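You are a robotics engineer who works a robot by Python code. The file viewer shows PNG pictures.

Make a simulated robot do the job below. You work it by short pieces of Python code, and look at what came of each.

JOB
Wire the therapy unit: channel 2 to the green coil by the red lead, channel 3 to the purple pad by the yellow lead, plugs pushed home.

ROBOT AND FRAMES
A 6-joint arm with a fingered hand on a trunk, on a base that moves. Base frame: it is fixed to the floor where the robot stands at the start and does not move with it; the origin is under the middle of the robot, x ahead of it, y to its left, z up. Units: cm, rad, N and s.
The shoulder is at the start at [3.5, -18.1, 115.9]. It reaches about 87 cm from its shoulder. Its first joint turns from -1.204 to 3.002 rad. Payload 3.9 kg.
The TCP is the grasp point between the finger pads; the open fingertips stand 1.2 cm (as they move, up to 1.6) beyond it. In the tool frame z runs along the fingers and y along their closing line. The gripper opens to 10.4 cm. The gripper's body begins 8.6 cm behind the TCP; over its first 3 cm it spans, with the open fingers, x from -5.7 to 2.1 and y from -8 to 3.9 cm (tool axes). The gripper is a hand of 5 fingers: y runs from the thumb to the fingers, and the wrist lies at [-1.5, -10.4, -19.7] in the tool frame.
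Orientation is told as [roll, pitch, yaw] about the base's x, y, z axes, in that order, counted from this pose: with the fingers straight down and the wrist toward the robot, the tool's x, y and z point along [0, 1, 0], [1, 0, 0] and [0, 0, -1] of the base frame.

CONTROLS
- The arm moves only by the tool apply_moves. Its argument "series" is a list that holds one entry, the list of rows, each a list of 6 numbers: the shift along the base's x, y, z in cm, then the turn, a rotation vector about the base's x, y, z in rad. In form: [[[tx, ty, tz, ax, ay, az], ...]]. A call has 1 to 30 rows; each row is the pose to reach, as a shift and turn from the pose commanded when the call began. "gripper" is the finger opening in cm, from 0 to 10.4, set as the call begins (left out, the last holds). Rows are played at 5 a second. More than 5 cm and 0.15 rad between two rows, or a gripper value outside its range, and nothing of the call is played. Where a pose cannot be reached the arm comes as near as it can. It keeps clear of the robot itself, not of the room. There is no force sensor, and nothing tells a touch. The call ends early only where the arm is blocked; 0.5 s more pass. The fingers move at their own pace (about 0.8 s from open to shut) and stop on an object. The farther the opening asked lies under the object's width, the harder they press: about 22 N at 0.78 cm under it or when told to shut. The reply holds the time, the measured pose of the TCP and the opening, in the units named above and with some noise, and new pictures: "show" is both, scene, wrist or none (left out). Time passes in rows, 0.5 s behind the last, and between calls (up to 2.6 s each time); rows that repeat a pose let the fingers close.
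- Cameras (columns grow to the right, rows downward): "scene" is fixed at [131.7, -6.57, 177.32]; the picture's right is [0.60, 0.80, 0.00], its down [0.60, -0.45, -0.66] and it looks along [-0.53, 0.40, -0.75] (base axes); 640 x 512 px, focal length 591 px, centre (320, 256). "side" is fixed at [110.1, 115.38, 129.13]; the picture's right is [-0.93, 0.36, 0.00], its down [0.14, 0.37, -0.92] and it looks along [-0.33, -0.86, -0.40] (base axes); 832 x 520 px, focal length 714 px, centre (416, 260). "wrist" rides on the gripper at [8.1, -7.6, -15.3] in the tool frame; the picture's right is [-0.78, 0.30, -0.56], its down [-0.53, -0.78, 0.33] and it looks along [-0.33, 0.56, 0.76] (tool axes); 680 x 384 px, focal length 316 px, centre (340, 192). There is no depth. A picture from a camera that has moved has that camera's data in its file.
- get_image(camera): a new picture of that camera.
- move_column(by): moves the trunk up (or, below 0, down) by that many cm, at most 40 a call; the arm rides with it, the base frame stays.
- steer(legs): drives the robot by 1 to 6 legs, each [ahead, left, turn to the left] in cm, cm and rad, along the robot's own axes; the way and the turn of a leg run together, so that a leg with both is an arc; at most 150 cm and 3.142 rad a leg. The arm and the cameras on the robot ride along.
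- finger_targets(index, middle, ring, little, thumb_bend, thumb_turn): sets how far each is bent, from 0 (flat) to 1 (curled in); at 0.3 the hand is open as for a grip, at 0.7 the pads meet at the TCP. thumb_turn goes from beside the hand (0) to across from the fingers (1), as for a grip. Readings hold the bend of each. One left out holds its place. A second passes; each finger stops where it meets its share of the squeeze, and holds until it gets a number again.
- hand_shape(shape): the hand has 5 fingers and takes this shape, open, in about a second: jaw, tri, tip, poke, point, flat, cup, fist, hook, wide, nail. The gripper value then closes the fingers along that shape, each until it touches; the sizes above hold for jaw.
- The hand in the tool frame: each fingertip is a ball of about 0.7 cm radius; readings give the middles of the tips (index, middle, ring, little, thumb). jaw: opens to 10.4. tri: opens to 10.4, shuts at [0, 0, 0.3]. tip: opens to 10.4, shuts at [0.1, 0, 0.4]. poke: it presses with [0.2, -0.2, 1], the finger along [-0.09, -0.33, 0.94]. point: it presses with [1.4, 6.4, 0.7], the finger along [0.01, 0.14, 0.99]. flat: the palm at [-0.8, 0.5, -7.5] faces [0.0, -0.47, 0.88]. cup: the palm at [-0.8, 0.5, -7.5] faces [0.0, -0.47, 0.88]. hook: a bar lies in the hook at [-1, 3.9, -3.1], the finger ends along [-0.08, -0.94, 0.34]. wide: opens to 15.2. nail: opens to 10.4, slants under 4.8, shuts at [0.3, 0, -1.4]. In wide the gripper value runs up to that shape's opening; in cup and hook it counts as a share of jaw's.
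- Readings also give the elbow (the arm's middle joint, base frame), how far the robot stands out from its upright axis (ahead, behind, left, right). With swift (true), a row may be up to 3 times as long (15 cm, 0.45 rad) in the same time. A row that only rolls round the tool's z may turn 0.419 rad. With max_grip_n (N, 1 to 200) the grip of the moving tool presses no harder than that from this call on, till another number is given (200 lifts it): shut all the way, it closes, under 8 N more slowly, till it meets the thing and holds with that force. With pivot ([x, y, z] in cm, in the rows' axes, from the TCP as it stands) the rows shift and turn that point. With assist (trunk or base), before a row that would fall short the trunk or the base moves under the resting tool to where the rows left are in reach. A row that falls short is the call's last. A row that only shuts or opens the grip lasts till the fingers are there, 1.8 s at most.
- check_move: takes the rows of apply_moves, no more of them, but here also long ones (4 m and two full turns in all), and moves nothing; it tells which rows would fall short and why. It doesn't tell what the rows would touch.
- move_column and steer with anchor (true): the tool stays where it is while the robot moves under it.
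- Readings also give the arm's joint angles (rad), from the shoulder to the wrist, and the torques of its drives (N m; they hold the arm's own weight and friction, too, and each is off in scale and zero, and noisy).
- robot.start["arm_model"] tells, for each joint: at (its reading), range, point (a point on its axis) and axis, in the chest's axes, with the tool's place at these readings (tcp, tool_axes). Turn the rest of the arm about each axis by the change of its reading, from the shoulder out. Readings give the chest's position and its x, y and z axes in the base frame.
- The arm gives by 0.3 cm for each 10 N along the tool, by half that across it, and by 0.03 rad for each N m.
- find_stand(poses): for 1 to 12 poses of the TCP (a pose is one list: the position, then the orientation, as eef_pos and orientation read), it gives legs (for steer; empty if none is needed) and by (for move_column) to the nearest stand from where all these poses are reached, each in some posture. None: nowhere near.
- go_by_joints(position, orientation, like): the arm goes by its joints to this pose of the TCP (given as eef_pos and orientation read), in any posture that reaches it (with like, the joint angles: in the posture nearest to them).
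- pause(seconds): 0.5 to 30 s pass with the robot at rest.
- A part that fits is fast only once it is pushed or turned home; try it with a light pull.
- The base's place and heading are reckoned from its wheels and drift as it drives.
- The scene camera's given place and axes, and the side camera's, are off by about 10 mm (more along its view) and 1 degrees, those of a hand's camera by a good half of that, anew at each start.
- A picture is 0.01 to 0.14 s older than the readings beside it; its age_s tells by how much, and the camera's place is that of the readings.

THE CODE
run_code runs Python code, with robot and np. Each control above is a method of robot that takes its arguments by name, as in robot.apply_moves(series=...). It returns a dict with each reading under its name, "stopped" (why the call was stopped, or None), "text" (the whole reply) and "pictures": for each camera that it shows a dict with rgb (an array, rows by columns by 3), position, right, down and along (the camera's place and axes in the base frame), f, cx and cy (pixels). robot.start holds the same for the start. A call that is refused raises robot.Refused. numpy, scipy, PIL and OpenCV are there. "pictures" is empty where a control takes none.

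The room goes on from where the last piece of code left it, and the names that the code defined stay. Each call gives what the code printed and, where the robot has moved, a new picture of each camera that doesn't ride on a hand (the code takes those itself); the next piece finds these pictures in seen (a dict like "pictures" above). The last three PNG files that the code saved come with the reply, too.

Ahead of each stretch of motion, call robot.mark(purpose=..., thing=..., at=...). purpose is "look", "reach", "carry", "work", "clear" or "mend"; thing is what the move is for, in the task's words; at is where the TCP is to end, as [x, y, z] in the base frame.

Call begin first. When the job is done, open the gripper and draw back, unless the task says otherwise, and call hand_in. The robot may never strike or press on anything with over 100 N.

Request:
begin()

```text
The code runs in /workdir/runs/start0.
t: 0.0
eef_pos: [38.9, -17.86, 93.77]
orientation: [0.003, -0.002, 0.003]
grip_width: 10.37
shape: jaw
bend: [0.3, 0.3, 0.3, 0.3, 0.3, 0.97]
fingertips: [[0.58, 5.83, 0.31], [-1.07, 5.88, 0.37], [-2.77, 5.95, 0.02], [-4.35, 5.73, -1.81], [-0.04, -5.87, 0.17]]
joint angles: [0.461, 0.564, 0.0, 2.431, -2.534, 2.019, -2.676]
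joint torques: [9.26, 5.34, -0.87, 3.08, 0.09, -0.66, 0.0]
elbow: [16.24, -35.7, 90.69]
trunk travel left (down, up): [-26.7, 19.0]
robot x, y, heading: [0.13, 0.09, -0.004]
stands out: [46.5, 28.4, 28.4, 43.4]
chest position: [-0.25, -0.43, 116.25]
chest axes: [[0.9953, 0.0003, -0.0969], [0.0, 1.0, 0.0027], [0.0969, -0.0026, 0.9953]]
at 0 s; pictures: scene, side
```

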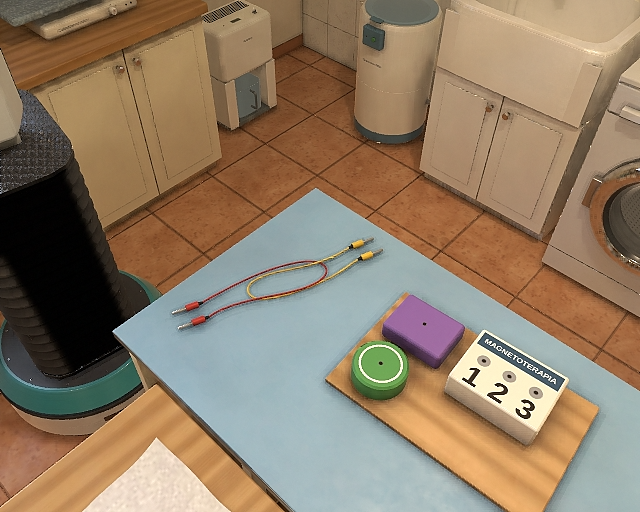

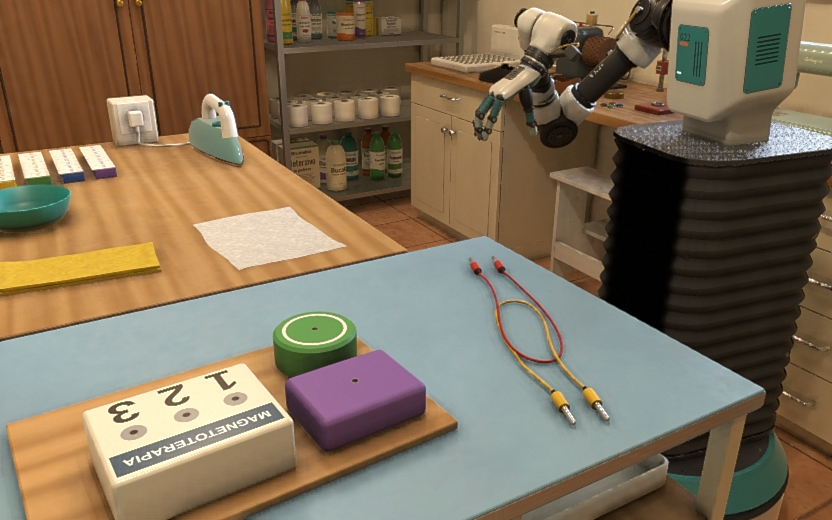

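```python
import numpy as np, cv2
from PIL import Image
s=robot.start
for k,v in s.items():
    if k!='pictures': print(k,v)
for k,p in s['pictures'].items():
    print(k,{a:b for a,b in p.items() if a!='rgb'},p['rgb'].shape)
def crop(p,box,sc,name):
    im=Image.fromarray(p['rgb'] if isinstance(p,dict) else p).crop(box)
    im=im.resize((im.width*sc,im.height*sc),Image.BICUBIC); im.save(name)
crop(s['pictures']['scene'],(150,210,400,350),5,'a.png')
crop(s['pictures']['side'],(440,240,640,440),5,'b.png')
crop(s['pictures']['scene'],(320,280,600,470),4,'c.png')
```

```text
stopped None
text t: 0.0
eef_pos: [38.9, -17.86, 93.77]
orientation: [0.003, -0.002, 0.003]
grip_width: 10.37
shape: jaw
bend: [0.3, 0.3, 0.3, 0.3, 0.3, 0.97]
fingertips: [[0.58, 5.83, 0.31], [-1.07, 5.88, 0.37], [-2.77, 5.95, 0.02], [-4.35, 5.73, -1.81], [-0.04, -5.87, 0.17]]
joint angles: [0.461, 0.564, 0.0, 2.431, -2.534, 2.019, -2.676]
joint torques: [9.26, 5.34, -0.87, 3.08, 0.09, -0.66, 0.0]
elbow: [16.24, -35.7, 90.69]
trunk travel left (down, up): [-26.7, 19.0]
robot x, y, heading: [0.13, 0.09, -0.004]
stands out: [46.5, 28.4, 28.4, 43.4]
chest position: [-0.25, -0.43, 116.25]
chest axes: [[0.9953, 0.0003, -0.0969], [0.0, 1.0, 0.0027], [0.0969, -0.0026, 0.9953]]
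t 0.0
eef_pos [38.9, -17.86, 93.77]
orientation [0.003, -0.002, 0.003]
grip_width 10.37
shape jaw
bend [0.3, 0.3, 0.3, 0.3, 0.3, 0.97]
fingertips [[0.58, 5.83, 0.31], [-1.07, 5.88, 0.37], [-2.77, 5.95, 0.02], [-4.35, 5.73, -1.81], [-0.04, -5.87, 0.17]]
joint angles [0.461, 0.564, 0.0, 2.431, -2.534, 2.019, -2.676]
joint torques [9.26, 5.34, -0.87, 3.08, 0.09, -0.66, 0.0]
elbow [16.24, -35.7, 90.69]
trunk travel left (down, up) [-26.7, 19.0]
robot x, y, heading [0.13, 0.09, -0.004]
stands out [46.5, 28.4, 28.4, 43.4]
chest position [-0.25, -0.43, 116.25]
chest axes [[0.9953, 0.0003, -0.0969], [0.0, 1.0, 0.0027], [0.0969, -0.0026, 0.9953]]
arm_model {'at': [0.46129, 0.56374, 0.0, 2.43194, -2.53387, 2.019, -2.67472], 'range': [[-1.15192, 2.96706], [-0.40143, 2.56563], [0.0, 0.0], [0.03491, 2.51327], [-2.86234, 2.86234], [-2.00713, 2.00713], [-3.00197, 3.00197]], 'point': [[3.87, -10.85, 0.13], [3.87, -17.82, 0.15], [7.61, -23.15, -7.35], [19.01, -35.57, -23.51], [24.66, -32.66, -15.6], [28.73, -18.75, 0.3], [32.46, -18.75, -3.74]], 'axis': [[-0.0003, -1.0, 0.0026], [-0.895, -0.001, -0.446], [0.0, 0.0, 0.0], [-0.2385, -0.844, 0.4805], [0.2972, 0.4076, 0.8635], [-0.3321, 0.892, -0.3067], [0.678, -0.0003, -0.7351]], 'slides': [False, False, False, False, False, False, False], 'tcp': [41.07, -17.27, -18.29], 'tool_axes': [[-0.0014, 1.0, -0.0018], [0.9951, 0.0016, 0.099], [0.0991, -0.0016, -0.9951]]}
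scene {'position': array([131.7 ,  -6.57, 177.32]), 'right': array([0.6036, 0.7973, 0.    ]), 'down': array([ 0.5965, -0.4516, -0.6635]), 'along': array([-0.529 ,  0.4005, -0.7482]), 'f': 590.9, 'cx': 320.0, 'cy': 256.0, 'age_s': 0.096} (512, 640, 3)
wrist {'position': array([ 31.17,  -9.71, 109.17]), 'right': array([ 0.2965, -0.7774,  0.5549]), 'down': array([-0.7751, -0.5352, -0.3358]), 'along': array([ 0.558 , -0.3305, -0.7612]), 'f': 316.2, 'cx': 340.0, 'cy': 192.0, 'age_s': 0.084} (384, 680, 3)
side {'position': array([110.1 , 115.38, 129.13]), 'right': array([-0.9336,  0.3582,  0.    ]), 'down': array([ 0.1425,  0.3715, -0.9174]), 'along': array([-0.3286, -0.8566, -0.3979]), 'f': 714.3, 'cx': 416.0, 'cy': 260.0, 'age_s': 0.087} (520, 832, 3)
at 0 s; pictures: a.png, b.png, c.png
```

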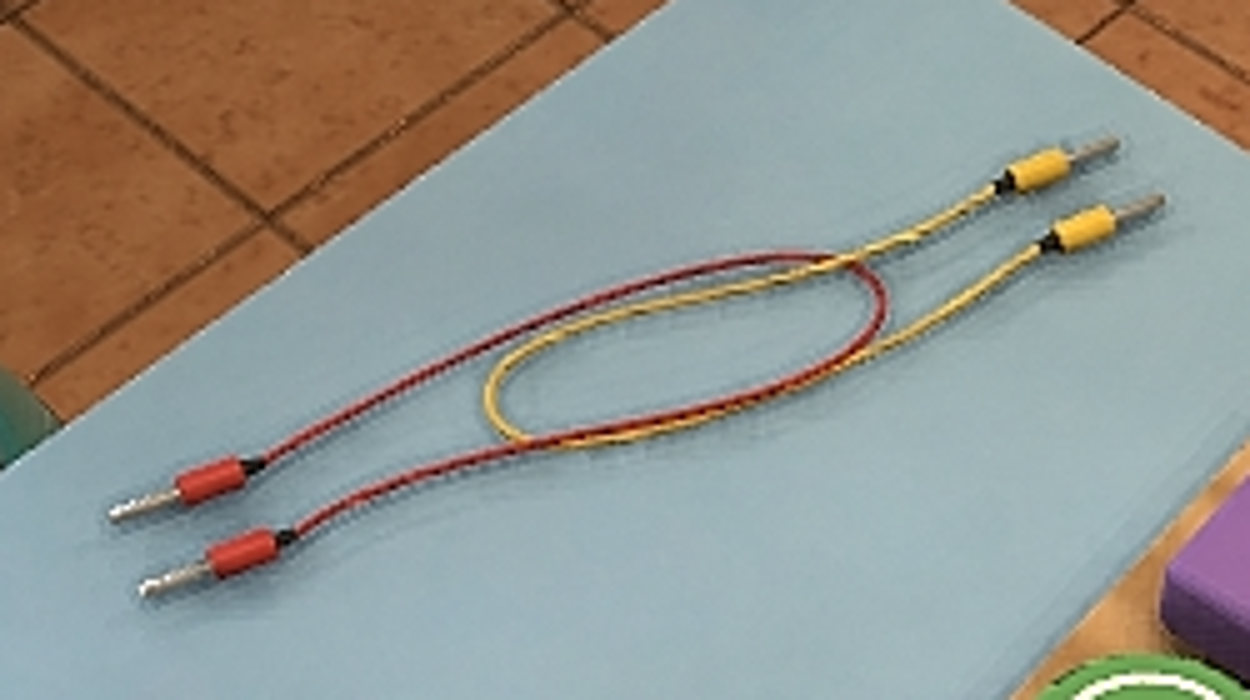

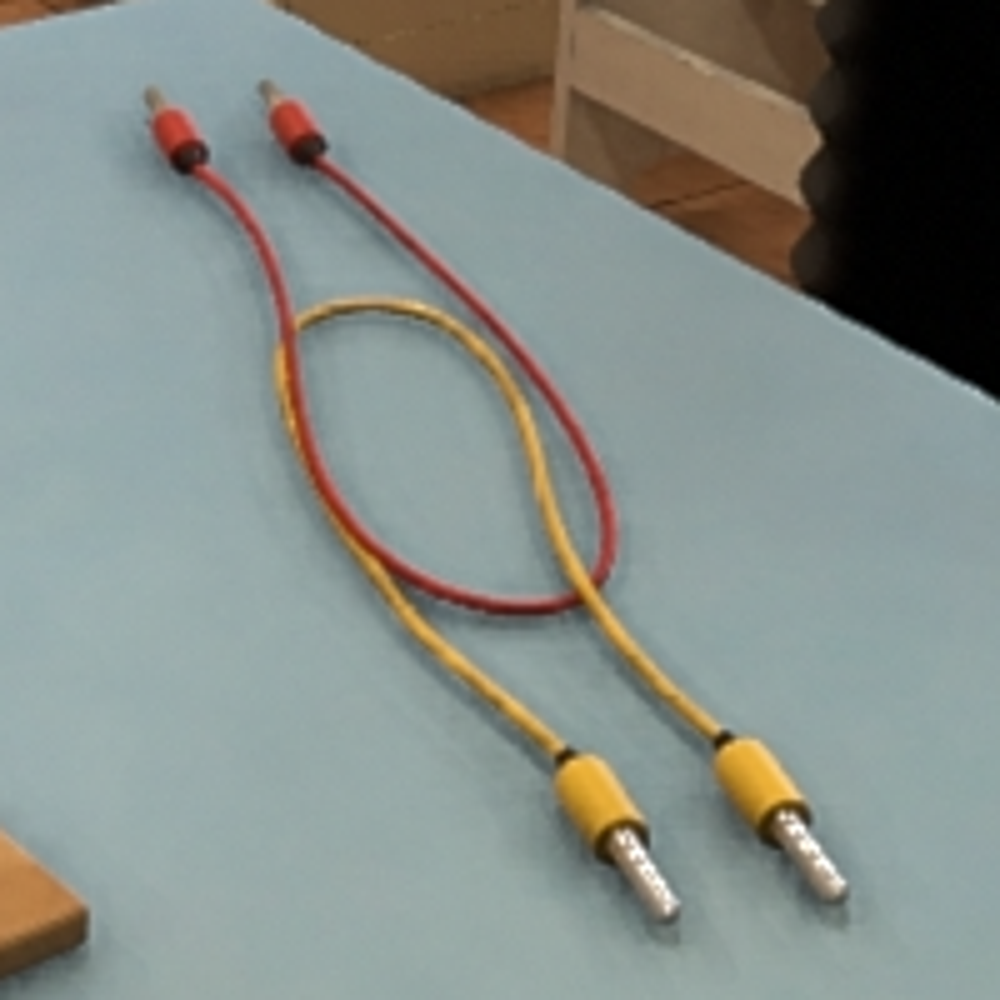

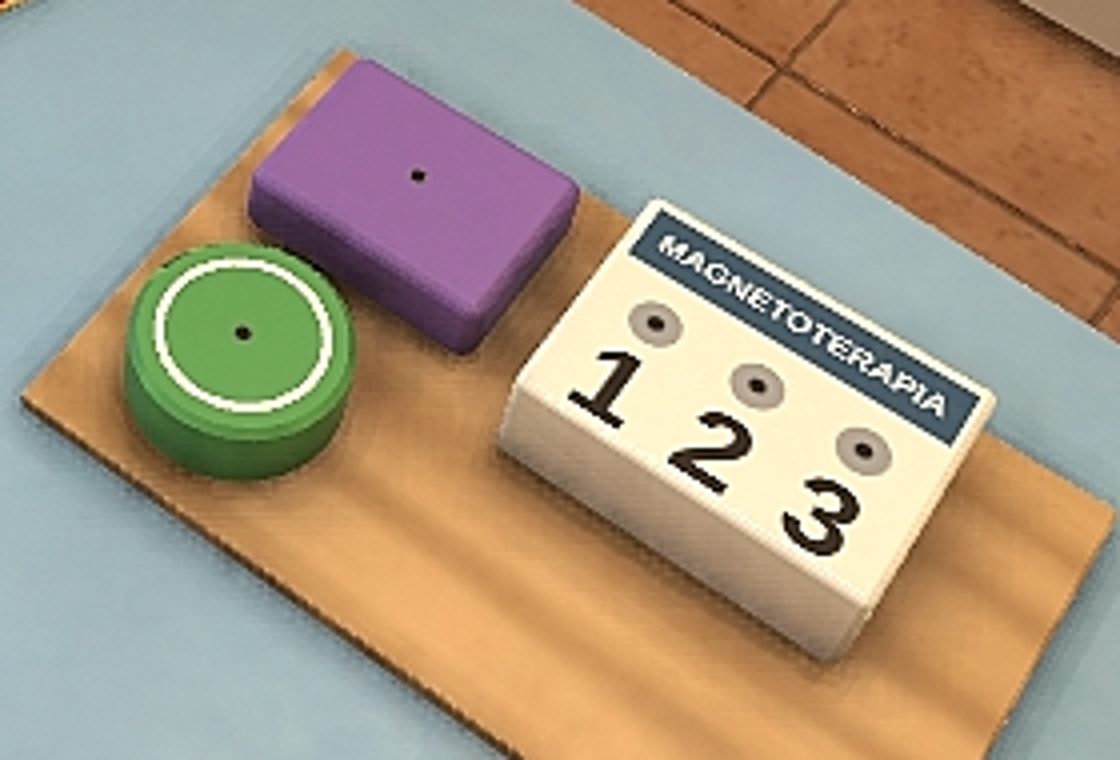

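```python
S0=s['pictures']['scene']; D0=s['pictures']['side']
def ray(p,u,v):
    d=p['along']+p['right']*(u-p['cx'])/p['f']+p['down']*(v-p['cy'])/p['f']
    return np.array(p['position'],float), d/np.linalg.norm(d)
def tri(*obs):
    A=np.zeros((3,3));b=np.zeros(3);R=[]
    for p,u,v in obs:
        o,d=ray(p,u,v);M=np.eye(3)-np.outer(d,d);A+=M;b+=M@o;R.append((o,M))
    x=np.linalg.solve(A,b)
    return x,[round(float(np.linalg.norm(M@(x-o))),2) for o,M in R]
def onz(p,u,v,z):
    o,d=ray(p,u,v);return o+d*(z-o[2])/d[2]
def proj(p,X):
    d=np.array(X,float)-p['position'];z=d@p['along']
    return np.array([p['cx']+p['f']*(d@p['right'])/z,p['cy']+p['f']*(d@p['down'])/z])
np.set_printoptions(precision=2,suppress=True,linewidth=150)
pts={
'green':((320+242/4,280+333/4),(314.5,328.5)),
'purple':((320+418/4,280+176/4),(355,380.5)),
'c1':((320+656/4,280+323/4),(235.5,398.5)),
'c2':((320+758/4,280+385/4),(186,414.5)),
'c3':((320+864/4,280+451/4),(133,432)),
'r1tip':((150+110/5,210+516/5),(440+265/5,240+84/5)),
'r2tip':((150+140/5,210+590/5),(440+152/5,240+92/5)),
'r1back':((150+250/5,210+467/5),(440+310/5,240+148/5)),
'r2back':((150+282/5,210+540/5),(440+190/5,240+156/5)),
'y1tip':((150+1118/5,210+144/5),(440+838/5,240+890/5)),
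'y2tip':((150+1165/5,210+201/5),(440+670/5,240+912/5)),
'y1back':((150+1005/5,210+184/5),(440+725/5,240+742/5)),
'y2back':((150+1050/5,210+241/5),(440+568/5,240+758/5)),
'tabA':((113,331),(487,237)),
'tabB':((316,188),(765,392)),
'boardA':((326,380),(361,339)),
'boardB':((406,292),(457,422)),
'boardC':((598,407),(0,0)),
}
for k,(a,b) in pts.items():
    if b[0]: print(k,*tri((S0,*a),(D0,*b)))
crop(D0,(60,290,470,520),3,'a.png')
Image.fromarray(s['pictures']['wrist']['rgb']).save('b.png')
```

```text
green [93.51 36.01 84.9 ] [0.0, 0.0]
purple [91.87 48.6  84.38] [0.02, 0.02]
c1 [105.06  50.32  86.38] [0.21, 0.21]
c2 [110.    51.48  86.47] [0.31, 0.31]
c3 [114.93  52.63  86.49] [0.39, 0.39]
r1tip [56.36 12.42 79.49] [0.31, 0.31]
r2tip [60.37 11.65 79.5 ] [0.3, 0.3]
r1back [57.63 18.2  79.61] [0.37, 0.37]
r2back [61.7  17.38 79.65] [0.36, 0.36]
y1tip [65.01 59.11 79.1 ] [0.37, 0.37]
y2tip [69.05 58.43 79.13] [0.31, 0.31]
y1back [64.13 53.21 79.37] [0.26, 0.26]
y2back [68.13 52.53 79.48] [0.2, 0.2]
tabA [52.05  1.1  78.32] [0.47, 0.47]
tabB [41.92 60.   77.65] [0.39, 0.39]
boardA [86.11 28.84 77.55] [0.81, 0.81]
boardB [81.55 54.   79.65] [0.01, 0.01]
at 0 s; pictures: a.png, b.png
```

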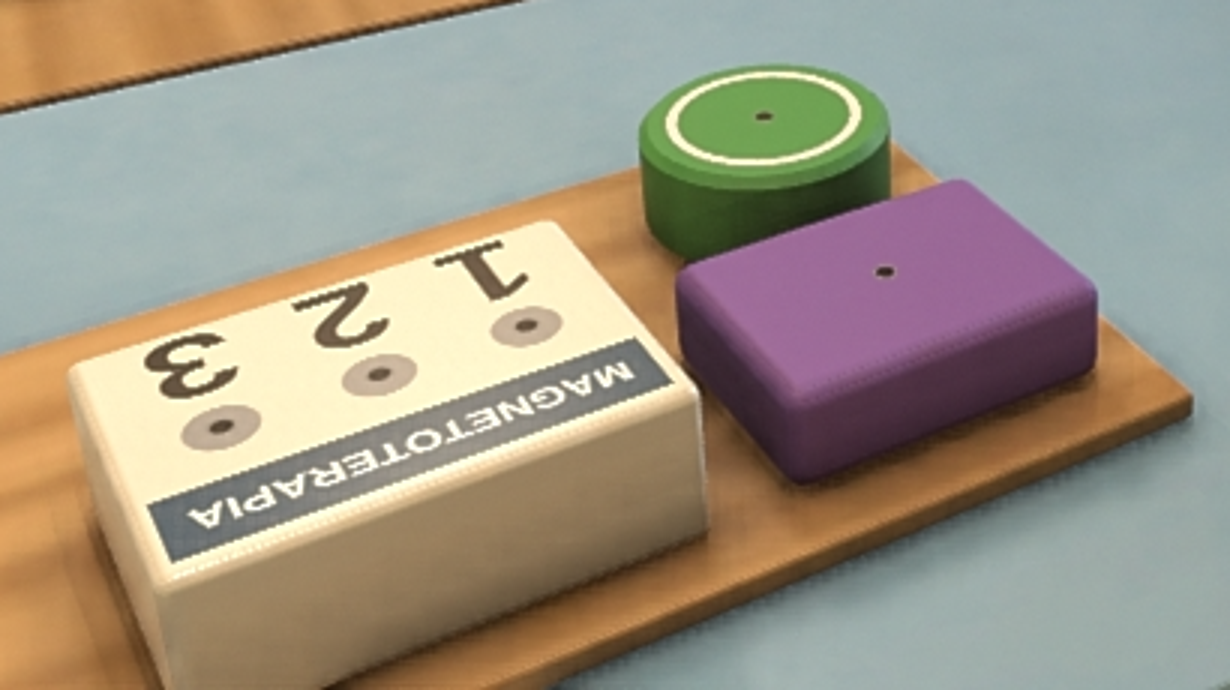

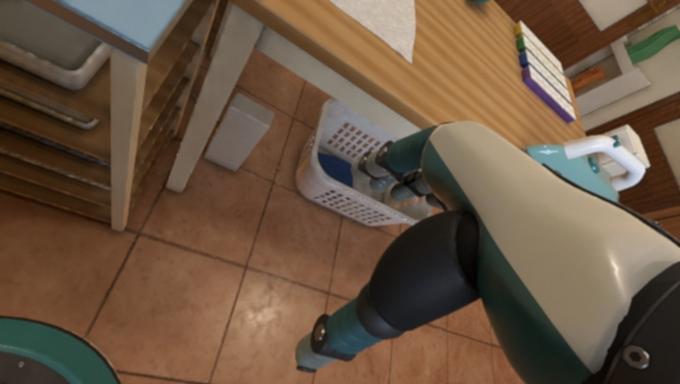

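```python
for n,uv in {'sinkL':(421,172),'sinkR':(547,241),'washL':(543,263),'washR':(640,320),'bin':(388,143),'dehum':(230,130),'dehum2':(277,108),'cabR':(222,160),'cabL':(105,228),'baseF':(75,436)}.items():
    print(n,onz(S0,*uv,0))
for n,uv in {'tabA':(113,331),'tabB':(316,188),'tabLeftFar':(640,399),'tabRight':(297,512),'woodcorner':(157,384),'wood2':(0,503),'wood3':(281,512)}.items():
    print(n,onz(S0,*uv,78.4))
for n,uv in {'A':(326,380),'B':(406,292),'C':(598,407)}.items(): print('board',n,onz(S0,*uv,79.6))
red=[(265,462),(400,388),(520,330),(650,285),(760,258),(820,256),(870,278),(885,310),(860,350),(780,390),(650,422),(520,445),(400,480),(330,513),(295,535)]
yel=[(997,188),(920,232),(830,264),(720,294),(600,320),(520,352),(490,395),(510,432),(570,444),(680,425),(800,388),(900,338),(980,285),(1040,246)]
for nm,c in (('red',red),('yel',yel)):
    P=np.array([onz(S0,150+u/5,210+v/5,78.9) for u,v in c]);print(nm,np.linalg.norm(np.diff(P,axis=0),axis=1).sum());print(P[:,:2].T)
from scipy.spatial.transform import Rotation as Rot
AM=s['arm_model']
AT=np.array(AM['at']);PT=np.array(AM['point']);AX=np.array(AM['axis']);RG=np.array(AM['range'])
def fk(q):
    R=np.eye(3);t=np.zeros(3);pts=[];axs=[]
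    for i in range(7):
        pts.append(R@PT[i]+t);axs.append(R@AX[i])
        if i==2: continue
        a=AX[i]/np.linalg.norm(AX[i])
        Ri=cv2.Rodrigues(a*(q[i]-AT[i]))[0]
        t=t+R@(PT[i]-Ri@PT[i]);R=R@Ri
    return R@np.array(AM['tcp'])+t,R@np.array(AM['tool_axes']).T,np.array(pts),np.array(axs)
p,R,pp,aa=fk(AT)
CH=np.array(s['chest axes']).T
print(CH@p+s['chest position'],CH@R)
print((CH@pp.T).T+s['chest position'])
crop(D0,(440,0,832,300),3,'a.png')
```

```text
sinkL [ -6.77 156.4    0.  ]
sinkR [ 55.99 167.57   0.  ]
washL [ 62.71 156.67   0.  ]
washR [101.97 162.81   0.  ]
bin [-32.   158.56   0.  ]
dehum [-86.95 103.13   0.  ]
dehum2 [-88.37 132.23   0.  ]
cabR [-69.32  88.03   0.  ]
cabL [-60.49  26.04   0.  ]
baseF [ 20.2  -19.19   0.  ]
tabA [52.71  1.02 78.4 ]
tabB [43.1  59.26 78.4 ]
tabLeftFar [125.41  72.13  78.4 ]
tabRight [103.61  10.03  78.4 ]
woodcorner [68.9   2.61 78.4 ]
wood2 [ 73.2  -27.79  78.4 ]
wood3 [102.05   7.97  78.4 ]
board A [87.91 27.99 79.6 ]
board B [81.54 54.03 79.6 ]
board C [121.84  63.73  79.6 ]
red 58.43384708228417
[[57.71 57.73 58.11 59.39 61.03 62.54 64.89 66.74 67.87 67.56 65.65 63.37 61.9  61.61 61.71]
 [18.91 25.44 31.25 37.18 41.95 44.13 45.11 44.52 42.29 38.26 32.88 27.85 22.9  19.73 18.03]]
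yel 53.87488855953146
[[64.1  64.09 63.18 61.67 59.73 59.14 60.35 62.54 64.58 66.54 67.99 68.38 68.12 67.95]
 [52.93 48.52 44.2  39.33 34.32 30.58 28.29 27.89 29.55 33.79 39.   44.07 48.71 52.25]]
[ 38.85 -17.64  94.02] [[-0.  1.  0.]
 [ 1.  0.  0.]
 [ 0.  0. -1.]]
[[  3.61 -11.28 115.98]
 [  3.62 -18.25 115.98]
 [  6.61 -23.56 108.13]
 [ 16.39 -35.93  90.91]
 [ 22.78 -33.04  98.25]
 [ 28.37 -19.17 113.71]
 [ 31.7  -19.16 109.33]]
at 0 s; pictures: a.png
```

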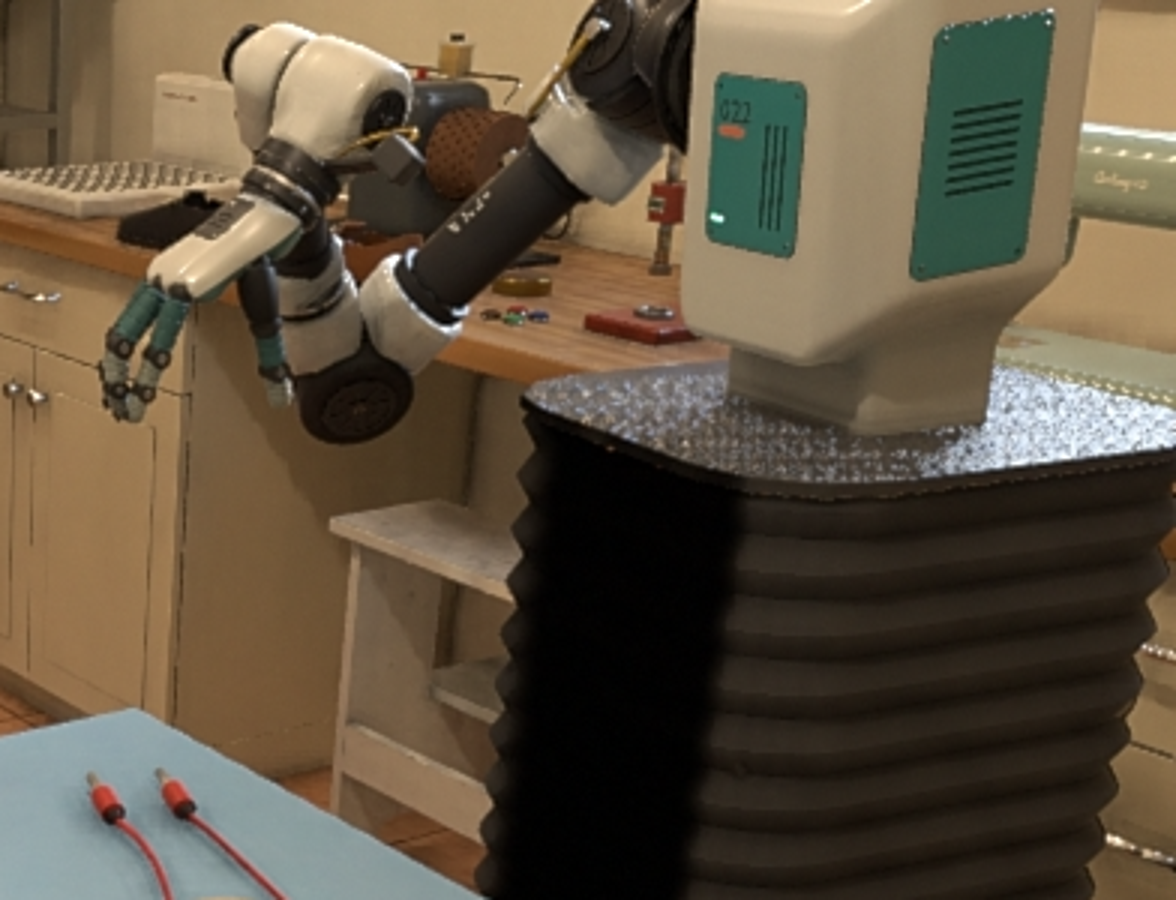

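```python
lib=r'''
import numpy as np
JI=[0,1,3,4,5,6]
def rodv(a,th):
    K=np.array([[0,-a[2],a[1]],[a[2],0,-a[0]],[-a[1],a[0],0]])
    return np.eye(3)+np.sin(th)[:,None,None]*K+(1-np.cos(th))[:,None,None]*(K@K)
AXn=AX/np.maximum(np.linalg.norm(AX,axis=1,keepdims=True),1e-9)
TA=np.array(AM['tool_axes']).T; u_,_,v_=np.linalg.svd(TA); TA=u_@v_
def fkv(Q):
    n=len(Q);R=np.tile(np.eye(3),(n,1,1));t=np.zeros((n,3));P=np.zeros((n,6,3));A=np.zeros((n,6,3))
    for k,i in enumerate(JI):
        P[:,k]=R@PT[i]+t;A[:,k]=R@AXn[i]
        Ri=rodv(AXn[i],Q[:,k]-AT[i])
        t=t+np.einsum('nij,nj->ni',R,PT[i]-Ri@PT[i]);R=R@Ri
    return R@np.array(AM['tcp'])+t,R@TA,P,A
LO=RG[JI,0];HI=RG[JI,1]
def ikv(Pt,Rt,Q,it=40):
    Q=Q.copy()
    for _ in range(it):
        p,R,P,A=fkv(Q)
        ew=Rot.from_matrix(Rt@R.transpose(0,2,1)).as_rotvec()
        e=np.concatenate([(Pt-p)/30,ew],1)
        J=np.concatenate([np.cross(A,p[:,None]-P)/30,A],2).transpose(0,2,1)
        lam=1e-4+0.02*np.minimum((e**2).sum(1),1)
        dq=np.linalg.solve(J.transpose(0,2,1)@J+lam[:,None,None]*np.eye(6),(J.transpose(0,2,1)@e[:,:,None]))[:,:,0]
        dq*=np.minimum(1,0.5/np.maximum(np.abs(dq).max(1),1e-9))[:,None]
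        Q=np.clip(Q+dq,LO,HI)
    p,R,P,A=fkv(Q)
    err=np.linalg.norm(Pt-p,axis=1)+30*np.linalg.norm(Rot.from_matrix(Rt@R.transpose(0,2,1)).as_rotvec(),axis=1)
    J=np.concatenate([np.cross(A,p[:,None]-P)/30,A],2)
    sv=np.linalg.svd(J,compute_uv=False)[:,-1]
    return Q,err,P,sv
'''
exec(lib)
def Rz(t): return Rot.from_rotvec([0,0,t]).as_matrix()
R0=np.array([[0,1,0],[1,0,0],[0,0,-1.]]).T
UP=np.array([0,0,1.])
def Rpick(pd,a,sg=1):
    pd=np.array([pd[0],pd[1],0.]);pd/=np.linalg.norm(pd)
    z=pd*np.sin(a)-UP*np.cos(a);x=sg*(pd*np.cos(a)+UP*np.sin(a));return np.array([x,np.cross(z,x),z]).T
def Rins(psi,a,sg=1):
    h=np.array([np.cos(psi),np.sin(psi),0])   # horizontal heading of the fingers
    z=h*np.cos(a)-UP*np.sin(a);x=sg*(-UP*np.cos(a)-h*np.sin(a));return np.array([x,np.cross(z,x),z]).T
def ori(R): return Rot.from_matrix(R@R0.T).as_euler('xyz')
def Rof(o): return Rot.from_euler('xyz',o).as_matrix()@R0
CP=np.array(s['chest position'])
def chest(b):
    R=Rz(b[2]);return R@CP+[b[0],b[1],b[3]],R@CH
rng=np.random.default_rng(0)
def allik(b,P,R,n=60):
    c,C=chest(b)
    Q,err,PP,sv=ikv(np.tile(C.T@(P-c),(n,1)),np.tile(C.T@R,(n,1,1)),rng.uniform(LO,HI,(n,6)),50)
    out=[]
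    for q,e,pp,v in zip(Q,err,PP,sv):
        if e<0.1 and not any(np.abs(q-o[0]).max()<0.05 for o in out): out.append((q,pp@C.T+c,v))
    return out
PL={'R1':([57.2,16.3,79.3],(-.21,-.98)),'R2':([61.3,15.5,79.3],(-.22,-.97)),'Y1':([64.4,55.1,79.3],(.15,.99)),'Y2':([68.4,54.4,79.3],(.15,.99))}
SK={'green':[93.5,36,84.9],'purple':[91.9,48.6,84.4],'c2':[110,51.5,86.4],'c3':[114.9,52.6,86.4]}
import time,os;print(os.cpu_count())
t0=time.time()
for b in [(0,0,0,0),(60,96,-0.6,0),(80,99,-1.0,0),(30,85,-0.3,0)]:
    print('stand',b)
    for k in ('R2','Y2'):
        for sg in (1,-1):
            for q,pp,v in allik(b,np.array(PL[k][0]),Rpick(PL[k][1],0.65,sg)): print('  ',k,sg,q,'elb',pp[2],round(v,2))
print(time.time()-t0)
```

```text
2
stand (0, 0, 0, 0)
stand (60, 96, -0.6, 0)
   R2 1 [ 0.78  0.69  0.88  2.77  1.72 -0.69] elb [56.12 51.08 98.14] 0.22
   R2 1 [ 0.82  0.49  0.66 -0.51 -1.6   2.65] elb [61.73 53.99 95.94] 0.19
   R2 -1 [-1.    2.01  1.09 -1.94 -0.26 -2.93] elb [ 47.26  46.33 119.7 ] 0.12
   R2 -1 [-0.09  1.14  1.47  0.82 -0.5  -0.47] elb [ 36.07  53.87 101.77] 0.16
   R2 -1 [-0.01  1.18  1.08 -1.55  0.44  1.84] elb [ 36.77  52.71 103.12] 0.17
   R2 -1 [-0.94  2.03  1.45  2.47  0.29 -1.1 ] elb [ 47.51  46.44 120.86] 0.12
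   Y2 -1 [-1.11  2.5   1.52 -0.45  1.28 -0.84] elb [ 62.72  47.91 122.54] 0.37
stand (80, 99, -1.0, 0)
   R2 1 [ 1.17  0.49  0.35  2.5   1.24 -0.82] elb [ 67.97  54.91 104.6 ] 0.02
   R2 1 [ 1.23  0.49  0.24  2.46  1.19 -0.78] elb [ 68.49  54.37 106.3 ] 0.02
   R2 -1 [ 0.85  0.79  0.36 -1.71  0.87  0.96] elb [ 56.57  58.18 101.01] 0.13
   R2 -1 [ 0.74  0.75  0.88  1.1  -0.94 -1.6 ] elb [56.73 59.61 98.51] 0.17
   Y2 1 [-1.01  1.9   1.57  0.01  0.94  1.49] elb [ 46.15  60.   118.12] 0.19
   Y2 1 [-0.1   1.21  1.77  2.07 -1.31 -0.62] elb [ 40.89  68.89 103.85] 0.18
   Y2 1 [-0.04  1.01  1.36 -1.23  1.52  2.2 ] elb [43.35 70.4  98.15] 0.22
   Y2 1 [-1.02  2.24  1.5  -2.8  -1.01 -1.64] elb [ 55.33  55.49 122.31] 0.21
stand (30, 85, -0.3, 0)
   R2 -1 [ 0.21  1.02  1.43 -2.62  0.85  2.9 ] elb [24.5  38.08 99.12] 0.3
   R2 -1 [ 0.2   0.72  1.58  0.16 -0.97 -0.15] elb [26.9  43.95 91.59] 0.34
   R2 -1 [-1.04  2.1   1.52 -0.11 -0.51  1.8 ] elb [ 35.22  34.33 120.21] 0.22
   Y2 1 [ 0.11  0.43  2.06  0.96 -1.27  0.33] elb [27.05 52.23 85.98] 0.33
2.138906478881836
at 0 s; pictures: none, as the robot has not moved
```

```python
ex=np.array([0.988,0.156]);ey=np.array([-0.156,0.988]);TB=np.array([42.6,59.6])
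def score(Q,err,PP,sv,c,C):
    m=np.minimum(Q-LO,HI-Q).min(1)
    W=np.einsum('nij,nkj->nki',C,PP)+c[:,None]
    ok=(err<0.1)&(W[:,2,2]>89)
    return np.where(ok,np.minimum(m,sv*2),-1)
def batch(stands,P,R,n=14):
    cs=[chest(b) for b in stands]
    c=np.repeat(np.array([x[0] for x in cs]),n,0);C=np.repeat(np.array([x[1] for x in cs]),n,0)
    Pt=np.einsum('nji,nj->ni',C,P-c);Rt=C.transpose(0,2,1)@R
    Q,err,PP,sv=ikv(Pt,Rt,rng.uniform(LO,HI,(len(c),6)),35)
    sc=score(Q,err,PP,sv,c,C).reshape(-1,n)
    i=sc.argmax(1);return sc.max(1),Q.reshape(-1,n,6)[np.arange(len(i)),i]
stands=[(*(TB+ex*u+ey*33),h,dz) for u in (0,10,20,30,40,50) for h in (-1.7,-1.4,-1.1,-0.8,-0.5,-0.2,0.1) for dz in (-8,0,8)]
t0=time.time()
a=0.62
res={k:batch(stands,np.array(PL[k][0]),Rpick(PL[k][1],a),24) for k in PL}
print(time.time()-t0)
for i,b in enumerate(stands):
    v=np.array([res[k][0][i] for k in PL])
    if v.min()>0.05: print(np.array(b),v,res['R1'][1][i],res['Y2'][1][i])
```

```text
8.34711766242981
[47.33 93.76 -0.5   0.  ] [0.29 0.2  0.23 0.35] [ 0.82  0.46  0.69 -0.49 -1.71  2.7 ] [-0.22  1.06  2.13  1.51 -0.84  0.14]
[57.21 95.32 -0.8  -8.  ] [0.3  0.27 0.26 0.32] [ 0.98  0.3   0.75 -0.68 -1.71  2.45] [ 0.09  0.97  2.19  1.65 -1.26  0.1 ]
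[57.21 95.32 -0.5   8.  ] [0.24 0.11 0.18 0.4 ] [ 0.63  0.56  0.63 -0.35 -1.49  2.77] [-0.49  1.02  1.58 -1.02  0.79  2.27]
[76.97 98.44 -1.1  -8.  ] [0.29 0.19 0.39 0.43] [ 1.09  0.44  0.8   2.57  1.52 -1.08] [ 0.2   1.05  1.94  1.92 -1.54 -0.3 ]
[ 86.85 100.    -1.1   -8.  ] [0.21 0.06 0.13 0.33] [ 1.14  0.6   0.61  2.66  1.33 -1.13] [ 0.08  1.15  1.36 -1.14  1.67  2.21]
at 0 s; pictures: none, as the robot has not moved
```

```python
def Rgen(phi,th):
    # phi: heading of the pin at pick; th: tilt (a at pick, a-pi/2 at insertion)
    return Rpick((np.cos(phi),np.sin(phi)),th)
assert np.allclose(Rgen(0.3,0.62-np.pi/2),Rins(0.3+np.pi,0.62))
def carry_path(P0,phi0,P1,psi,a,turn,n=14):
    d=(psi+np.pi-phi0+np.pi)%(2*np.pi)-np.pi+turn*2*np.pi
    out=[(P0,Rgen(phi0,a))]
    A=P0+[0,0,6];B=P1+[0,0,9]
    for t in np.linspace(0,1,n):
        out.append((A+(B-A)*t+UP*6*np.sin(np.pi*t),Rgen(phi0+d*t,a-np.pi/2*t)))
    out.append((P1+[0,0,1.8],out[-1][1]))
    return out,d
def sols(stands,P,R,n=24):
    cs=[chest(b) for b in stands]
    idx=np.repeat(np.arange(len(stands)),n)
    c=np.array([x[0] for x in cs])[idx];C=np.array([x[1] for x in cs])[idx]
    Q,err,PP,sv=ikv(np.einsum('nji,nj->ni',C,P-c),C.transpose(0,2,1)@R,rng.uniform(LO,HI,(len(c),6)),35)
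    sc=score(Q,err,PP,sv,c,C);keep=[];seen_=set()
    for i in np.where(sc>0.03)[0]:
        key=(idx[i],*np.round(Q[i]*4).astype(int))
        if key not in seen_: seen_.add(key);keep.append(i)
    return idx[keep],Q[keep],c[keep],C[keep]
def track(Q,c,C,path):
    m=np.full(len(Q),9.)
    for P,R in path:
        Q2,err,PP,sv=ikv(np.einsum('nji,nj->ni',C,P-c),C.transpose(0,2,1)@R,Q,5)
        sc=score(Q2,np.where(err<0.3,0,9),PP,sv,c,C);sc[np.abs(Q2-Q).max(1)>0.9]=-1
        m=np.minimum(m,sc);Q=Q2
    return m,Q
stands=[(*(TB+ex*u+ey*33),h,dz) for u in (5,15,25,35,45) for h in (-1.5,-1.25,-1.0,-0.75,-0.5,-0.25,0) for dz in (-12,-6,0,6,12)]
jobs={'R2':('R2',-1.79,'green'),'R1':('R1',-1.78,'c2'),'Y2':('Y2',1.45,'purple'),'Y1':('Y1',1.45,'c3'),'Y2b':('Y2',2.05,'purple'),'Y1b':('Y1',2.05,'c3')}
psis=[-2.2,-1.8,-1.4,-1.0,-0.6,-0.2]
t0=time.time();best={}
for jn,(k,phi,sk) in jobs.items():
    idx,Q,c,C=sols(stands,np.array(PL[k][0]),Rgen(phi,a))
    B=np.full((len(stands),len(psis)),-1.)
    for j,psi in enumerate(psis):
        for turn in (-1,0,1):
            path,d=carry_path(np.array(PL[k][0]),phi,np.array(SK[sk]),psi,a,turn)
            if abs(d)>3.8 or not len(Q): continue
            m,Qe=track(Q,c,C,path)
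            np.maximum.at(B[:,j],idx,m)
    best[jn]=B
print(time.time()-t0)
for i,b in enumerate(stands):
    v=np.array([best[k][i].max() for k in jobs])
    if (v[:2]>0.08).all() or (v[2:]>0.08).all(): print(np.array(b),v,[psis[best[k][i].argmax()] for k in jobs])
```

```text
30.547574281692505
[52.27 94.54 -0.5  12.  ] [-1.   -1.    0.45  0.3   0.36  0.3 ] [-2.2, -2.2, -0.2, -0.6, -0.6, -0.6]
[62.15 96.1  -0.75 12.  ] [-1.   -1.    0.52  0.28  0.13  0.18] [-2.2, -2.2, -0.6, -0.6, -1.0, -0.6]
at 0 s; pictures: none, as the robot has not moved
```

```python
for b in [(52.3,94.5,-0.5,12),(57.2,95.3,-0.8,-8),(62,96,-0.75,4),(77,98.4,-1.1,-4)]:
    print('stand',b)
    for q,pp,v in allik(b,np.array(PL['R2'][0]),Rgen(-1.79,a),100): print('   pick',q,'elb',pp[2],round(v,2))
    for psi in (-2.4,-1.6,-0.8,0,0.8):
        for q,pp,v in allik(b,np.array(SK['green'])+[0,0,2],Rins(psi,a),100): print('   ins',psi,q,'elb',pp[2],round(v,2))
```

```text
stand (52.3, 94.5, -0.5, 12)
   ins -2.4 [ 0.93 -0.1   0.36 -1.27 -1.13  0.61] elb [ 71.46  67.13 107.99] 0.13
   ins -2.4 [ 0.85 -0.02  0.87  2.09  1.25 -2.99] elb [ 68.94  65.46 106.  ] 0.19
   ins -1.6 [ 0.45 -0.02  1.27 -0.57 -0.63 -0.53] elb [59.36 70.44 97.9 ] 0.24
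   ins -0.8 [ 0.44  0.45  1.06 -1.74  0.72  0.8 ] elb [ 51.09  57.91 100.96] 0.25
   ins -0.8 [ 0.41  0.36  1.46  0.93 -0.84 -1.82] elb [52.01 60.74 99.34] 0.31
stand (57.2, 95.3, -0.8, -8)
   pick [ 1.15  0.23  0.45 -0.74 -1.63  2.57] elb [61.74 53.6  94.6 ] 0.14
   pick [ 1.09  0.39  0.81  2.47  1.79 -0.87] elb [56.55 51.59 93.88] 0.18
   ins -2.4 [ 0.94 -0.32  1.29  2.06  1.39  2.75] elb [71.86 69.05 89.32] 0.31
   ins -1.6 [ 0.7  -0.37  1.58 -0.42 -1.1  -1.12] elb [69.01 73.91 84.18] 0.4
   ins -0.8 [ 0.75  0.08  1.68  0.73 -1.41 -1.68] elb [60.37 62.13 83.56] 0.43
   ins -0.8 [ 0.77  0.29  1.34 -2.14  1.22  1.2 ] elb [55.41 57.59 85.06] 0.4
   ins 0 [ 1.24  0.22  0.77  1.25 -1.85 -2.48] elb [62.79 53.01 97.25] 0.13
   ins 0 [ 1.37  0.29  0.14 -2.01  1.73  0.16] elb [ 61.68  51.09 101.5 ] 0.05
stand (62, 96, -0.75, 4)
   pick [ 1.03  0.49  0.48  2.56  1.47 -0.66] elb [ 60.13  51.62 104.97] 0.07
   pick [ 1.23  0.47  0.11  2.44  1.31 -0.55] elb [ 62.4   50.08 110.29] 0.07
   ins -2.4 [ 0.68 -0.18  1.39  2.13  1.27  2.86] elb [71.33 70.66 94.53] 0.35
   ins -2.4 [ 0.72 -0.29  0.97 -1.25 -1.15  0.11] elb [73.96 72.82 95.96] 0.31
   ins -1.6 [ 0.43 -0.19  1.62 -0.3  -0.87 -1.05] elb [66.37 75.45 90.29] 0.36
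   ins -0.8 [ 0.5   0.41  1.28 -1.89  1.    0.96] elb [53.97 60.38 93.35] 0.34
   ins -0.8 [ 0.47  0.28  1.67  0.93 -1.15 -1.81] elb [56.72 63.69 91.49] 0.38
   ins 0 [ 1.04  0.34  0.72  1.3  -1.79 -2.71] elb [ 64.5   53.64 104.22] 0.11
stand (77, 98.4, -1.1, -4)
   ins -2.4 [ 0.59 -0.36  1.72  2.29  1.21  2.39] elb [80.57 76.76 86.09] 0.4
   ins -1.6 [ 0.5  -0.32  1.86 -0.04 -1.21 -1.46] elb [78.63 78.1  84.36] 0.41
   ins -1.6 [ 0.51  0.11  1.79 -2.8   1.13  1.78] elb [66.32 71.08 83.02] 0.42
   ins -0.8 [ 0.66  0.18  1.71  1.06 -1.51 -1.88] elb [65.94 66.5  85.99] 0.43
   ins -0.8 [ 0.69  0.31  1.3  -1.91  1.37  0.92] elb [62.42 64.43 87.5 ] 0.41
   ins 0 [ 1.45  0.17  0.22  1.08 -1.96 -2.95] elb [ 72.2   55.43 107.84] 0.05
at 0 s; pictures: none, as the robot has not moved
```

```python
def score(Q,err,PP,sv,c,C):
    m=np.minimum(Q-LO,HI-Q).min(1)
    W=np.einsum('nij,nkj->nki',C,PP)+c[:,None]
    ok=(err<0.1)&(W[:,2,2]>87.5)
    return np.where(ok,np.minimum(m,sv*2),-1)
def solset(stands,P,R,n=24):
    idx,Q,c,C=sols(stands,np.array(P,float),R,n)
    Q,err,PP,sv=ikv(np.einsum('nji,nj->ni',C,np.array(P)-c),C.transpose(0,2,1)@R,Q,3)
    sc=score(Q,err,PP,sv,c,C);out=[[] for _ in stands]
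    for i,q,v in zip(idx,Q,sc): out[i].append((q,v))
    return out
xy=[(*(TB+ex*u+ey*32.5),h) for u in (0,7,14,21,28,35) for h in (-1.2,-1.0,-0.8,-0.6,-0.4,-0.2)]
dzs=(-10,-4,2,8,14)
stands=[(*b,dz) for b in xy for dz in dzs]
t0=time.time()
PK={k:solset(stands,PL[kk][0],Rgen(phi,a),30) for k,(kk,phi,sk) in jobs.items()}
psis=[-2.4,-2.0,-1.6,-1.2,-0.8,-0.4]
IN={(sk,psi):solset(stands,np.array(SK[sk])+[0,0,2],Rins(psi,a),20) for sk in ('green','c2') for psi in psis}
print(time.time()-t0)
def pair(k,sk,i):
    b=(-1,)
    for d1 in range(len(dzs)):
      for q,v in PK[k][i*len(dzs)+d1]:
        for d2 in range(len(dzs)):
          for psi in psis:
            for q2,v2 in IN[(sk,psi)][i*len(dzs)+d2]:
                if q[4]*q2[4]>0 and abs(q[1]-q2[1])<1.2 and np.abs(q-q2)[3]<2.5:
                    m=min(v,v2)-0.03*np.abs(q-q2).max()-0.003*abs(dzs[d1]-dzs[d2])+0.1
                    if m>b[0]: b=(round(m,2),dzs[d1],dzs[d2],psi,q,q2)
    return b
for i,b in enumerate(xy):
    r2=pair('R2','green',i);r1=pair('R1','c2',i)
    ym=[round(max([v for d in range(len(dzs)) for q,v in PK[k][i*len(dzs)+d]]+[-1]),2) for k in ('Y2','Y1','Y2b','Y1b')]
    if min(r1[0],r2[0])>0.08: print(np.array(b),np.array(ym),'\n   ',*r2,'\n   ',*r1)
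```

```text
44.20588827133179
[37.53 91.71 -0.4 ] [0.71 0.68 0.46 0.46] 
    0.1 -10 -10 -2.0 [ 1.2   0.55  0.6   2.5   1.91 -0.67] [1.11 0.   1.07 2.38 1.29 2.73] 
    0.17 -4 -4 -0.8 [ 0.97  0.43  0.57 -0.55 -1.8   2.74] [ 1.15 -0.2   0.74  0.15 -0.74 -1.45]
[37.53 91.71 -0.2 ] [0.53 0.6  0.6  0.61] 
    0.22 -4 -4 -2.0 [ 0.94  0.62  0.5  -0.41 -1.79  2.79] [ 0.93  0.08  0.92 -0.88 -1.18 -0.05] 
    0.14 2 2 -1.2 [ 0.69  0.64  0.68 -0.26 -1.78  2.85] [ 1.01 -0.1   0.69 -0.59 -0.6  -0.56]
[44.45 92.8  -0.6 ] [0.72 0.77 0.35 0.34] 
    0.13 -10 -10 -2.0 [ 1.19  0.42  0.69  2.44  1.88 -0.76] [ 1.   -0.16  1.25  2.37  1.27  2.58] 
    0.14 -4 -4 -0.4 [ 1.    0.3   0.57 -0.65 -1.73  2.67] [ 1.16 -0.22  0.81  0.67 -1.1  -2.03]
[44.45 92.8  -0.4 ] [0.63 0.63 0.46 0.51] 
    0.27 -4 -4 -2.4 [ 0.95  0.48  0.57 -0.51 -1.77  2.72] [ 1.14 -0.1   0.49 -1.13 -1.35  0.33] 
    0.21 2 2 -0.8 [ 0.75  0.52  0.7  -0.41 -1.73  2.77] [ 0.84 -0.16  1.16  0.2  -0.86 -1.51]
[44.45 92.8  -0.2 ] [0.59 0.49 0.58 0.58] 
    0.19 -10 -10 -0.4 [-0.94  2.18  1.3   1.76 -1.36 -2.87] [ 0.47  1.05  1.64  1.59 -1.   -1.7 ] 
    0.12 2 2 -1.6 [ 0.38  0.79  0.99  0.   -1.86  2.89] [ 0.9  -0.14  0.83 -0.97 -0.91 -0.12]
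[51.36 93.89 -0.6 ] [0.73 0.7  0.33 0.44] 
    0.28 -4 2 -1.2 [ 1.01  0.36  0.54 -0.62 -1.69  2.65] [ 0.53 -0.01  1.61  0.15 -0.97 -1.32] 
    0.21 2 2 -0.4 [ 0.83  0.39  0.64 -0.55 -1.63  2.69] [ 0.86 -0.15  1.19  0.7  -1.22 -2.03]
[51.36 93.89 -0.4 ] [0.66 0.59 0.55 0.59] 
    0.27 2 2 -2.4 [ 0.74  0.57  0.67 -0.37 -1.68  2.75] [ 0.83 -0.05  0.89 -1.09 -1.34  0.22] 
    0.2 2 2 -0.8 [ 0.52  0.65  0.94 -0.23 -1.77  2.75] [ 0.64 -0.11  1.51  0.25 -1.02 -1.52]
[51.36 93.89 -0.2 ] [0.41 0.29 0.54 0.5 ] 
    0.36 -10 2 -0.4 [-0.75  1.94  0.98 -1.61  1.44 -0.12] [ 0.1   1.03  1.22 -1.    0.86  0.6 ] 
    0.3 -4 -4 -0.4 [-0.07  1.4   1.11 -2.42  1.75 -0.22] [ 0.64  0.58  1.32 -1.92  1.05  1.21]
[58.28 94.99 -0.6 ] [0.68 0.63 0.42 0.44] 
    0.31 2 2 -1.6 [ 0.85  0.45  0.58 -0.52 -1.57  2.68] [ 0.44 -0.08  1.67 -0.35 -0.95 -0.89] 
    0.3 2 2 -0.4 [ 0.66  0.52  0.84 -0.41 -1.65  2.63] [ 0.69 -0.07  1.51  0.76 -1.36 -1.96]
[58.28 94.99 -0.4 ] [0.51 0.42 0.55 0.55] 
    0.29 -10 -10 -0.4 [-0.92  2.14  0.98 -1.45  1.3  -0.17] [ 0.39  1.04  1.36 -1.23  1.12  0.9 ] 
    0.18 2 2 -0.8 [ 0.3   0.81  1.09 -0.   -1.76  2.8 ] [ 0.47 -0.02  1.79  0.33 -1.13 -1.49]
[58.28 94.99 -0.2 ] [0.2  0.05 0.45 0.4 ] 
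    0.27 2 8 -0.4 [ 0.03  1.24  0.93 -2.61  1.63 -0.31] [-0.21  1.08  1.24 -0.62  0.77  0.24] 
    0.31 8 8 -0.4 [-0.07  1.17  0.86 -2.62  1.48 -0.27] [ 0.3   0.63  1.33 -1.66  0.82  0.94]
[65.19 96.08 -0.8 ] [0.68 0.64 0.38 0.43] 
    0.36 -4 -4 -0.4 [ 0.95  0.35  0.65 -0.63 -1.59  2.5 ] [ 0.71  0.42  1.54  1.37 -1.54 -2.03] 
    0.16 2 2 -0.4 [ 0.82  0.4   0.66 -0.57 -1.49  2.56] [ 0.65 -0.21  1.56  0.74 -1.5  -2.06]
[65.19 96.08 -0.6 ] [0.57 0.5  0.48 0.48] 
    0.37 2 2 -1.2 [ 0.69  0.57  0.75 -0.39 -1.58  2.62] [ 0.2   0.4   1.97  0.42 -0.96 -1.14] 
    0.34 2 2 -0.4 [ 0.51  0.66  0.95 -0.26 -1.63  2.62] [ 0.54  0.07  1.76  0.89 -1.41 -1.88]
[65.19 96.08 -0.4 ] [0.36 0.22 0.5  0.46] 
    0.35 -10 2 -0.4 [-0.7   1.92  1.05 -1.74  1.35 -0.2 ] [-0.03  1.09  1.32 -0.86  0.94  0.46] 
    0.29 -4 -4 -0.4 [-0.1   1.41  1.13 -2.45  1.61 -0.34] [ 0.47  0.62  1.6  -1.8   1.12  1.23]
[65.19 96.08 -0.2 ] [-1.   -1.    0.36  0.22] 
    0.28 8 14 -0.4 [-0.06  1.18  0.74 -2.6   1.39 -0.33] [-0.35  1.02  1.14 -0.43  0.85 -0.03] 
    0.38 8 8 -0.4 [-0.34  1.26  0.82 -2.38  1.29 -0.25] [ 0.04  0.82  1.51 -1.42  0.68  0.9 ]
[72.11 97.17 -0.8 ] [0.59 0.54 0.36 0.39] 
    0.4 -4 -4 -0.4 [ 0.85  0.48  0.75 -0.52 -1.56  2.44] [ 0.6   0.65  1.62  1.59 -1.47 -2.05] 
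    0.31 2 2 -0.4 [ 0.73  0.52  0.72 -0.46 -1.44  2.5 ] [ 0.53 -0.06  1.78  0.88 -1.57 -1.99]
[72.11 97.17 -0.6 ] [0.45 0.39 0.49 0.46] 
    0.4 2 2 -2.4 [ 0.55  0.7   0.84 -0.24 -1.54  2.6 ] [ 0.44 -0.02  1.56 -0.94 -1.31 -0.15] 
    0.34 2 2 -0.4 [ 0.37  0.79  0.99 -0.09 -1.56  2.63] [ 0.38  0.29  1.95  1.07 -1.36 -1.8 ]
[72.11 97.17 -0.4 ] [0.18 0.08 0.42 0.38] 
    0.25 -4 8 -0.4 [-0.85  1.83  0.95 -1.73  1.17 -0.22] [-0.28  1.12  1.25 -0.58  0.94  0.13] 
    0.34 2 2 -0.4 [-0.23  1.35  0.95 -2.44  1.37 -0.36] [ 0.15  0.8   1.66 -1.54  0.89  1.05]
[72.11 97.17 -0.2 ] [-1.   -1.    0.2   0.09] 
    0.23 8 -10 -2.4 [-0.29  1.24  0.67 -2.39  1.22 -0.35] [-0.3   2.07  1.98 -2.28  1.55 -2.1 ] 
    0.33 8 8 -0.4 [-0.56  1.29  0.72 -2.19  1.1  -0.29] [-0.34  1.07  1.69 -0.9   0.41  0.57]
at 0 s; pictures: none, as the robot has not moved
```

```python
def show(b,P,R,tag):
    for q,pp,v in allik(b,np.array(P,float),R,60):
        if q[4]<0 and q[0]>-0.7:
            e=Rz(-b[2])@(pp[2]-[b[0],b[1],0])
            print('  ',tag,q,'elb',pp[2],'rel',e[:2],round(v,2))
for b in [(65,96,-0.65,0),(65,96,-0.65,6)]:
    print(b)
    for k,(kk,phi,sk) in jobs.items(): show(b,PL[kk][0],Rgen(phi,a),k)
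    for sk in SK:
        for psi in (-1.6,-1.2,-0.8,-0.4): show(b,np.array(SK[sk])+[0,0,2],Rins(psi,a),(sk,psi))
poses=[[*PL[kk][0],*ori(Rgen(phi,a))] for k,(kk,phi,sk) in list(jobs.items())[:4]]+[[*(np.array(SK[sk])+[0,0,2]),*ori(Rins(-0.9,a))] for sk in SK]
r=robot.find_stand(poses=[[float(x) for x in p] for p in poses]);print(r['text'])
```

```text
(65, 96, -0.65, 0)
   R2 [ 0.75  0.52  0.76 -0.45 -1.6   2.58] elb [62.78 54.19 95.02] rel [ 23.54 -34.63] 0.21
   R1 [ 0.59  0.6   0.95 -0.33 -1.65  2.56] elb [57.91 54.9  93.43] rel [ 19.23 -37.01] 0.25
   Y2b [-0.08  1.13  1.89  1.96 -1.5  -0.67] elb [ 39.16  55.21 101.4 ] rel [  4.11 -48.11] 0.19
   Y1b [-0.34  1.44  1.92  2.22 -1.22 -0.89] elb [ 37.66  52.65 110.78] rel [  4.47 -51.06] 0.1
   ('green', -1.6) [ 0.36 -0.    1.87 -0.21 -1.07 -0.97] elb [66.06 72.35 84.82] rel [ 15.16 -18.18] 0.4
   ('green', -1.2) [ 0.3   0.3   1.97  0.41 -1.06 -1.22] elb [58.16 65.87 85.6 ] rel [ 12.78 -28.12] 0.36
   ('green', -0.8) [ 0.31  0.6   1.89  1.08 -1.03 -1.58] elb [52.41 59.02 90.01] rel [ 12.36 -37.06] 0.33
   ('green', -0.4) [ 0.49  0.69  1.61  1.56 -1.3  -2.06] elb [54.19 54.96 93.5 ] rel [ 16.24 -39.21] 0.33
   ('purple', -1.2) [ 0.09 -0.12  2.29  0.13 -1.22 -1.41] elb [61.32 80.85 83.09] rel [  6.24 -14.29] 0.29
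   ('purple', -0.8) [ 0.05  0.39  2.29  0.77 -1.13 -1.42] elb [50.49 68.22 85.29] rel [  5.26 -30.89] 0.25
   ('purple', -0.4) [ 0.14  0.71  2.12  1.41 -1.1  -1.78] elb [47.02 59.64 91.04] rel [  7.69 -39.83] 0.27
   ('c2', -0.8) [ 0.49 -0.26  1.84  0.31 -1.31 -1.71] elb [74.05 76.95 87.65] rel [18.73 -9.69] 0.41
   ('c2', -0.4) [ 0.6  -0.01  1.74  0.83 -1.48 -1.89] elb [71.73 68.34 88.36] rel [ 22.09 -17.94] 0.42
   ('c3', -0.8) [ 0.58 -0.34  1.67  0.23 -1.22 -1.72] elb [77.19 77.67 89.76] rel [20.8  -7.22] 0.44
   ('c3', -0.4) [ 0.69 -0.11  1.57  0.74 -1.43 -1.94] elb [75.73 69.64 90.4 ] rel [ 24.5  -14.49] 0.43
(65, 96, -0.65, 6)
   R2 [ 0.83  0.47  0.44 -0.52 -1.39  2.71] elb [ 65.26  54.03 102.1 ] rel [ 25.61 -33.25] 0.12
   R1 [ 0.63  0.54  0.71 -0.39 -1.47  2.65] elb [60.1  55.34 99.17] rel [ 20.7  -35.34] 0.19
   Y2 [-0.57  1.44  1.92  2.33 -0.63 -0.75] elb [ 36.68  53.4  116.67] rel [  3.24 -51.05] 0.09
   Y2b [-0.03  0.9   1.76  1.75 -1.62 -0.75] elb [ 41.45  58.4  101.2 ] rel [  4.   -44.18] 0.26
   Y1b [-0.2   1.08  1.81  1.9  -1.46 -0.84] elb [ 37.8   57.15 106.1 ] rel [  1.86 -47.39] 0.21
   ('green', -1.6) [ 0.29 -0.    1.75 -0.24 -0.88 -0.92] elb [64.21 73.7  90.06] rel [ 12.87 -18.23] 0.38
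   ('green', -1.2) [ 0.23  0.26  1.86  0.42 -0.9  -1.3 ] elb [57.4  67.97 90.74] rel [ 10.91 -26.92] 0.39
   ('green', -0.8) [ 0.27  0.53  1.78  1.09 -0.96 -1.73] elb [52.86 61.12 94.44] rel [ 11.45 -35.12] 0.32
   ('green', -0.4) [ 0.46  0.62  1.49  1.53 -1.28 -2.21] elb [55.12 56.51 97.84] rel [ 16.04 -37.42] 0.32
   ('purple', -1.2) [-0.01 -0.1   2.17  0.16 -1.   -1.44] elb [58.45 82.12 88.91] rel [  3.19 -15.02] 0.35
   ('purple', -0.8) [-0.01  0.33  2.17  0.78 -1.01 -1.59] elb [50.14 71.08 90.48] rel [  3.25 -28.83] 0.3
   ('purple', -0.4) [ 0.1   0.6   2.    1.38 -1.1  -1.95] elb [48.   62.6  94.63] rel [  6.68 -36.88] 0.31
   ('c2', -0.8) [ 0.42 -0.23  1.75  0.37 -1.16 -1.78] elb [71.85 77.48 92.39] rel [ 16.67 -10.6 ] 0.43
   ('c2', -0.4) [ 0.53 -0.01  1.63  0.86 -1.37 -2.02] elb [70.28 69.31 93.27] rel [ 20.36 -18.05] 0.42
   ('c3', -0.8) [ 0.52 -0.31  1.58  0.29 -1.07 -1.79] elb [75.32 77.86 94.4 ] rel [19.19 -8.19] 0.44
   ('c3', -0.4) [ 0.64 -0.1   1.47  0.77 -1.32 -2.06] elb [74.39 70.17 95.27] rel [ 23.1  -14.88] 0.4
legs: None
by: None
at 0 s; pictures: scene, side
```

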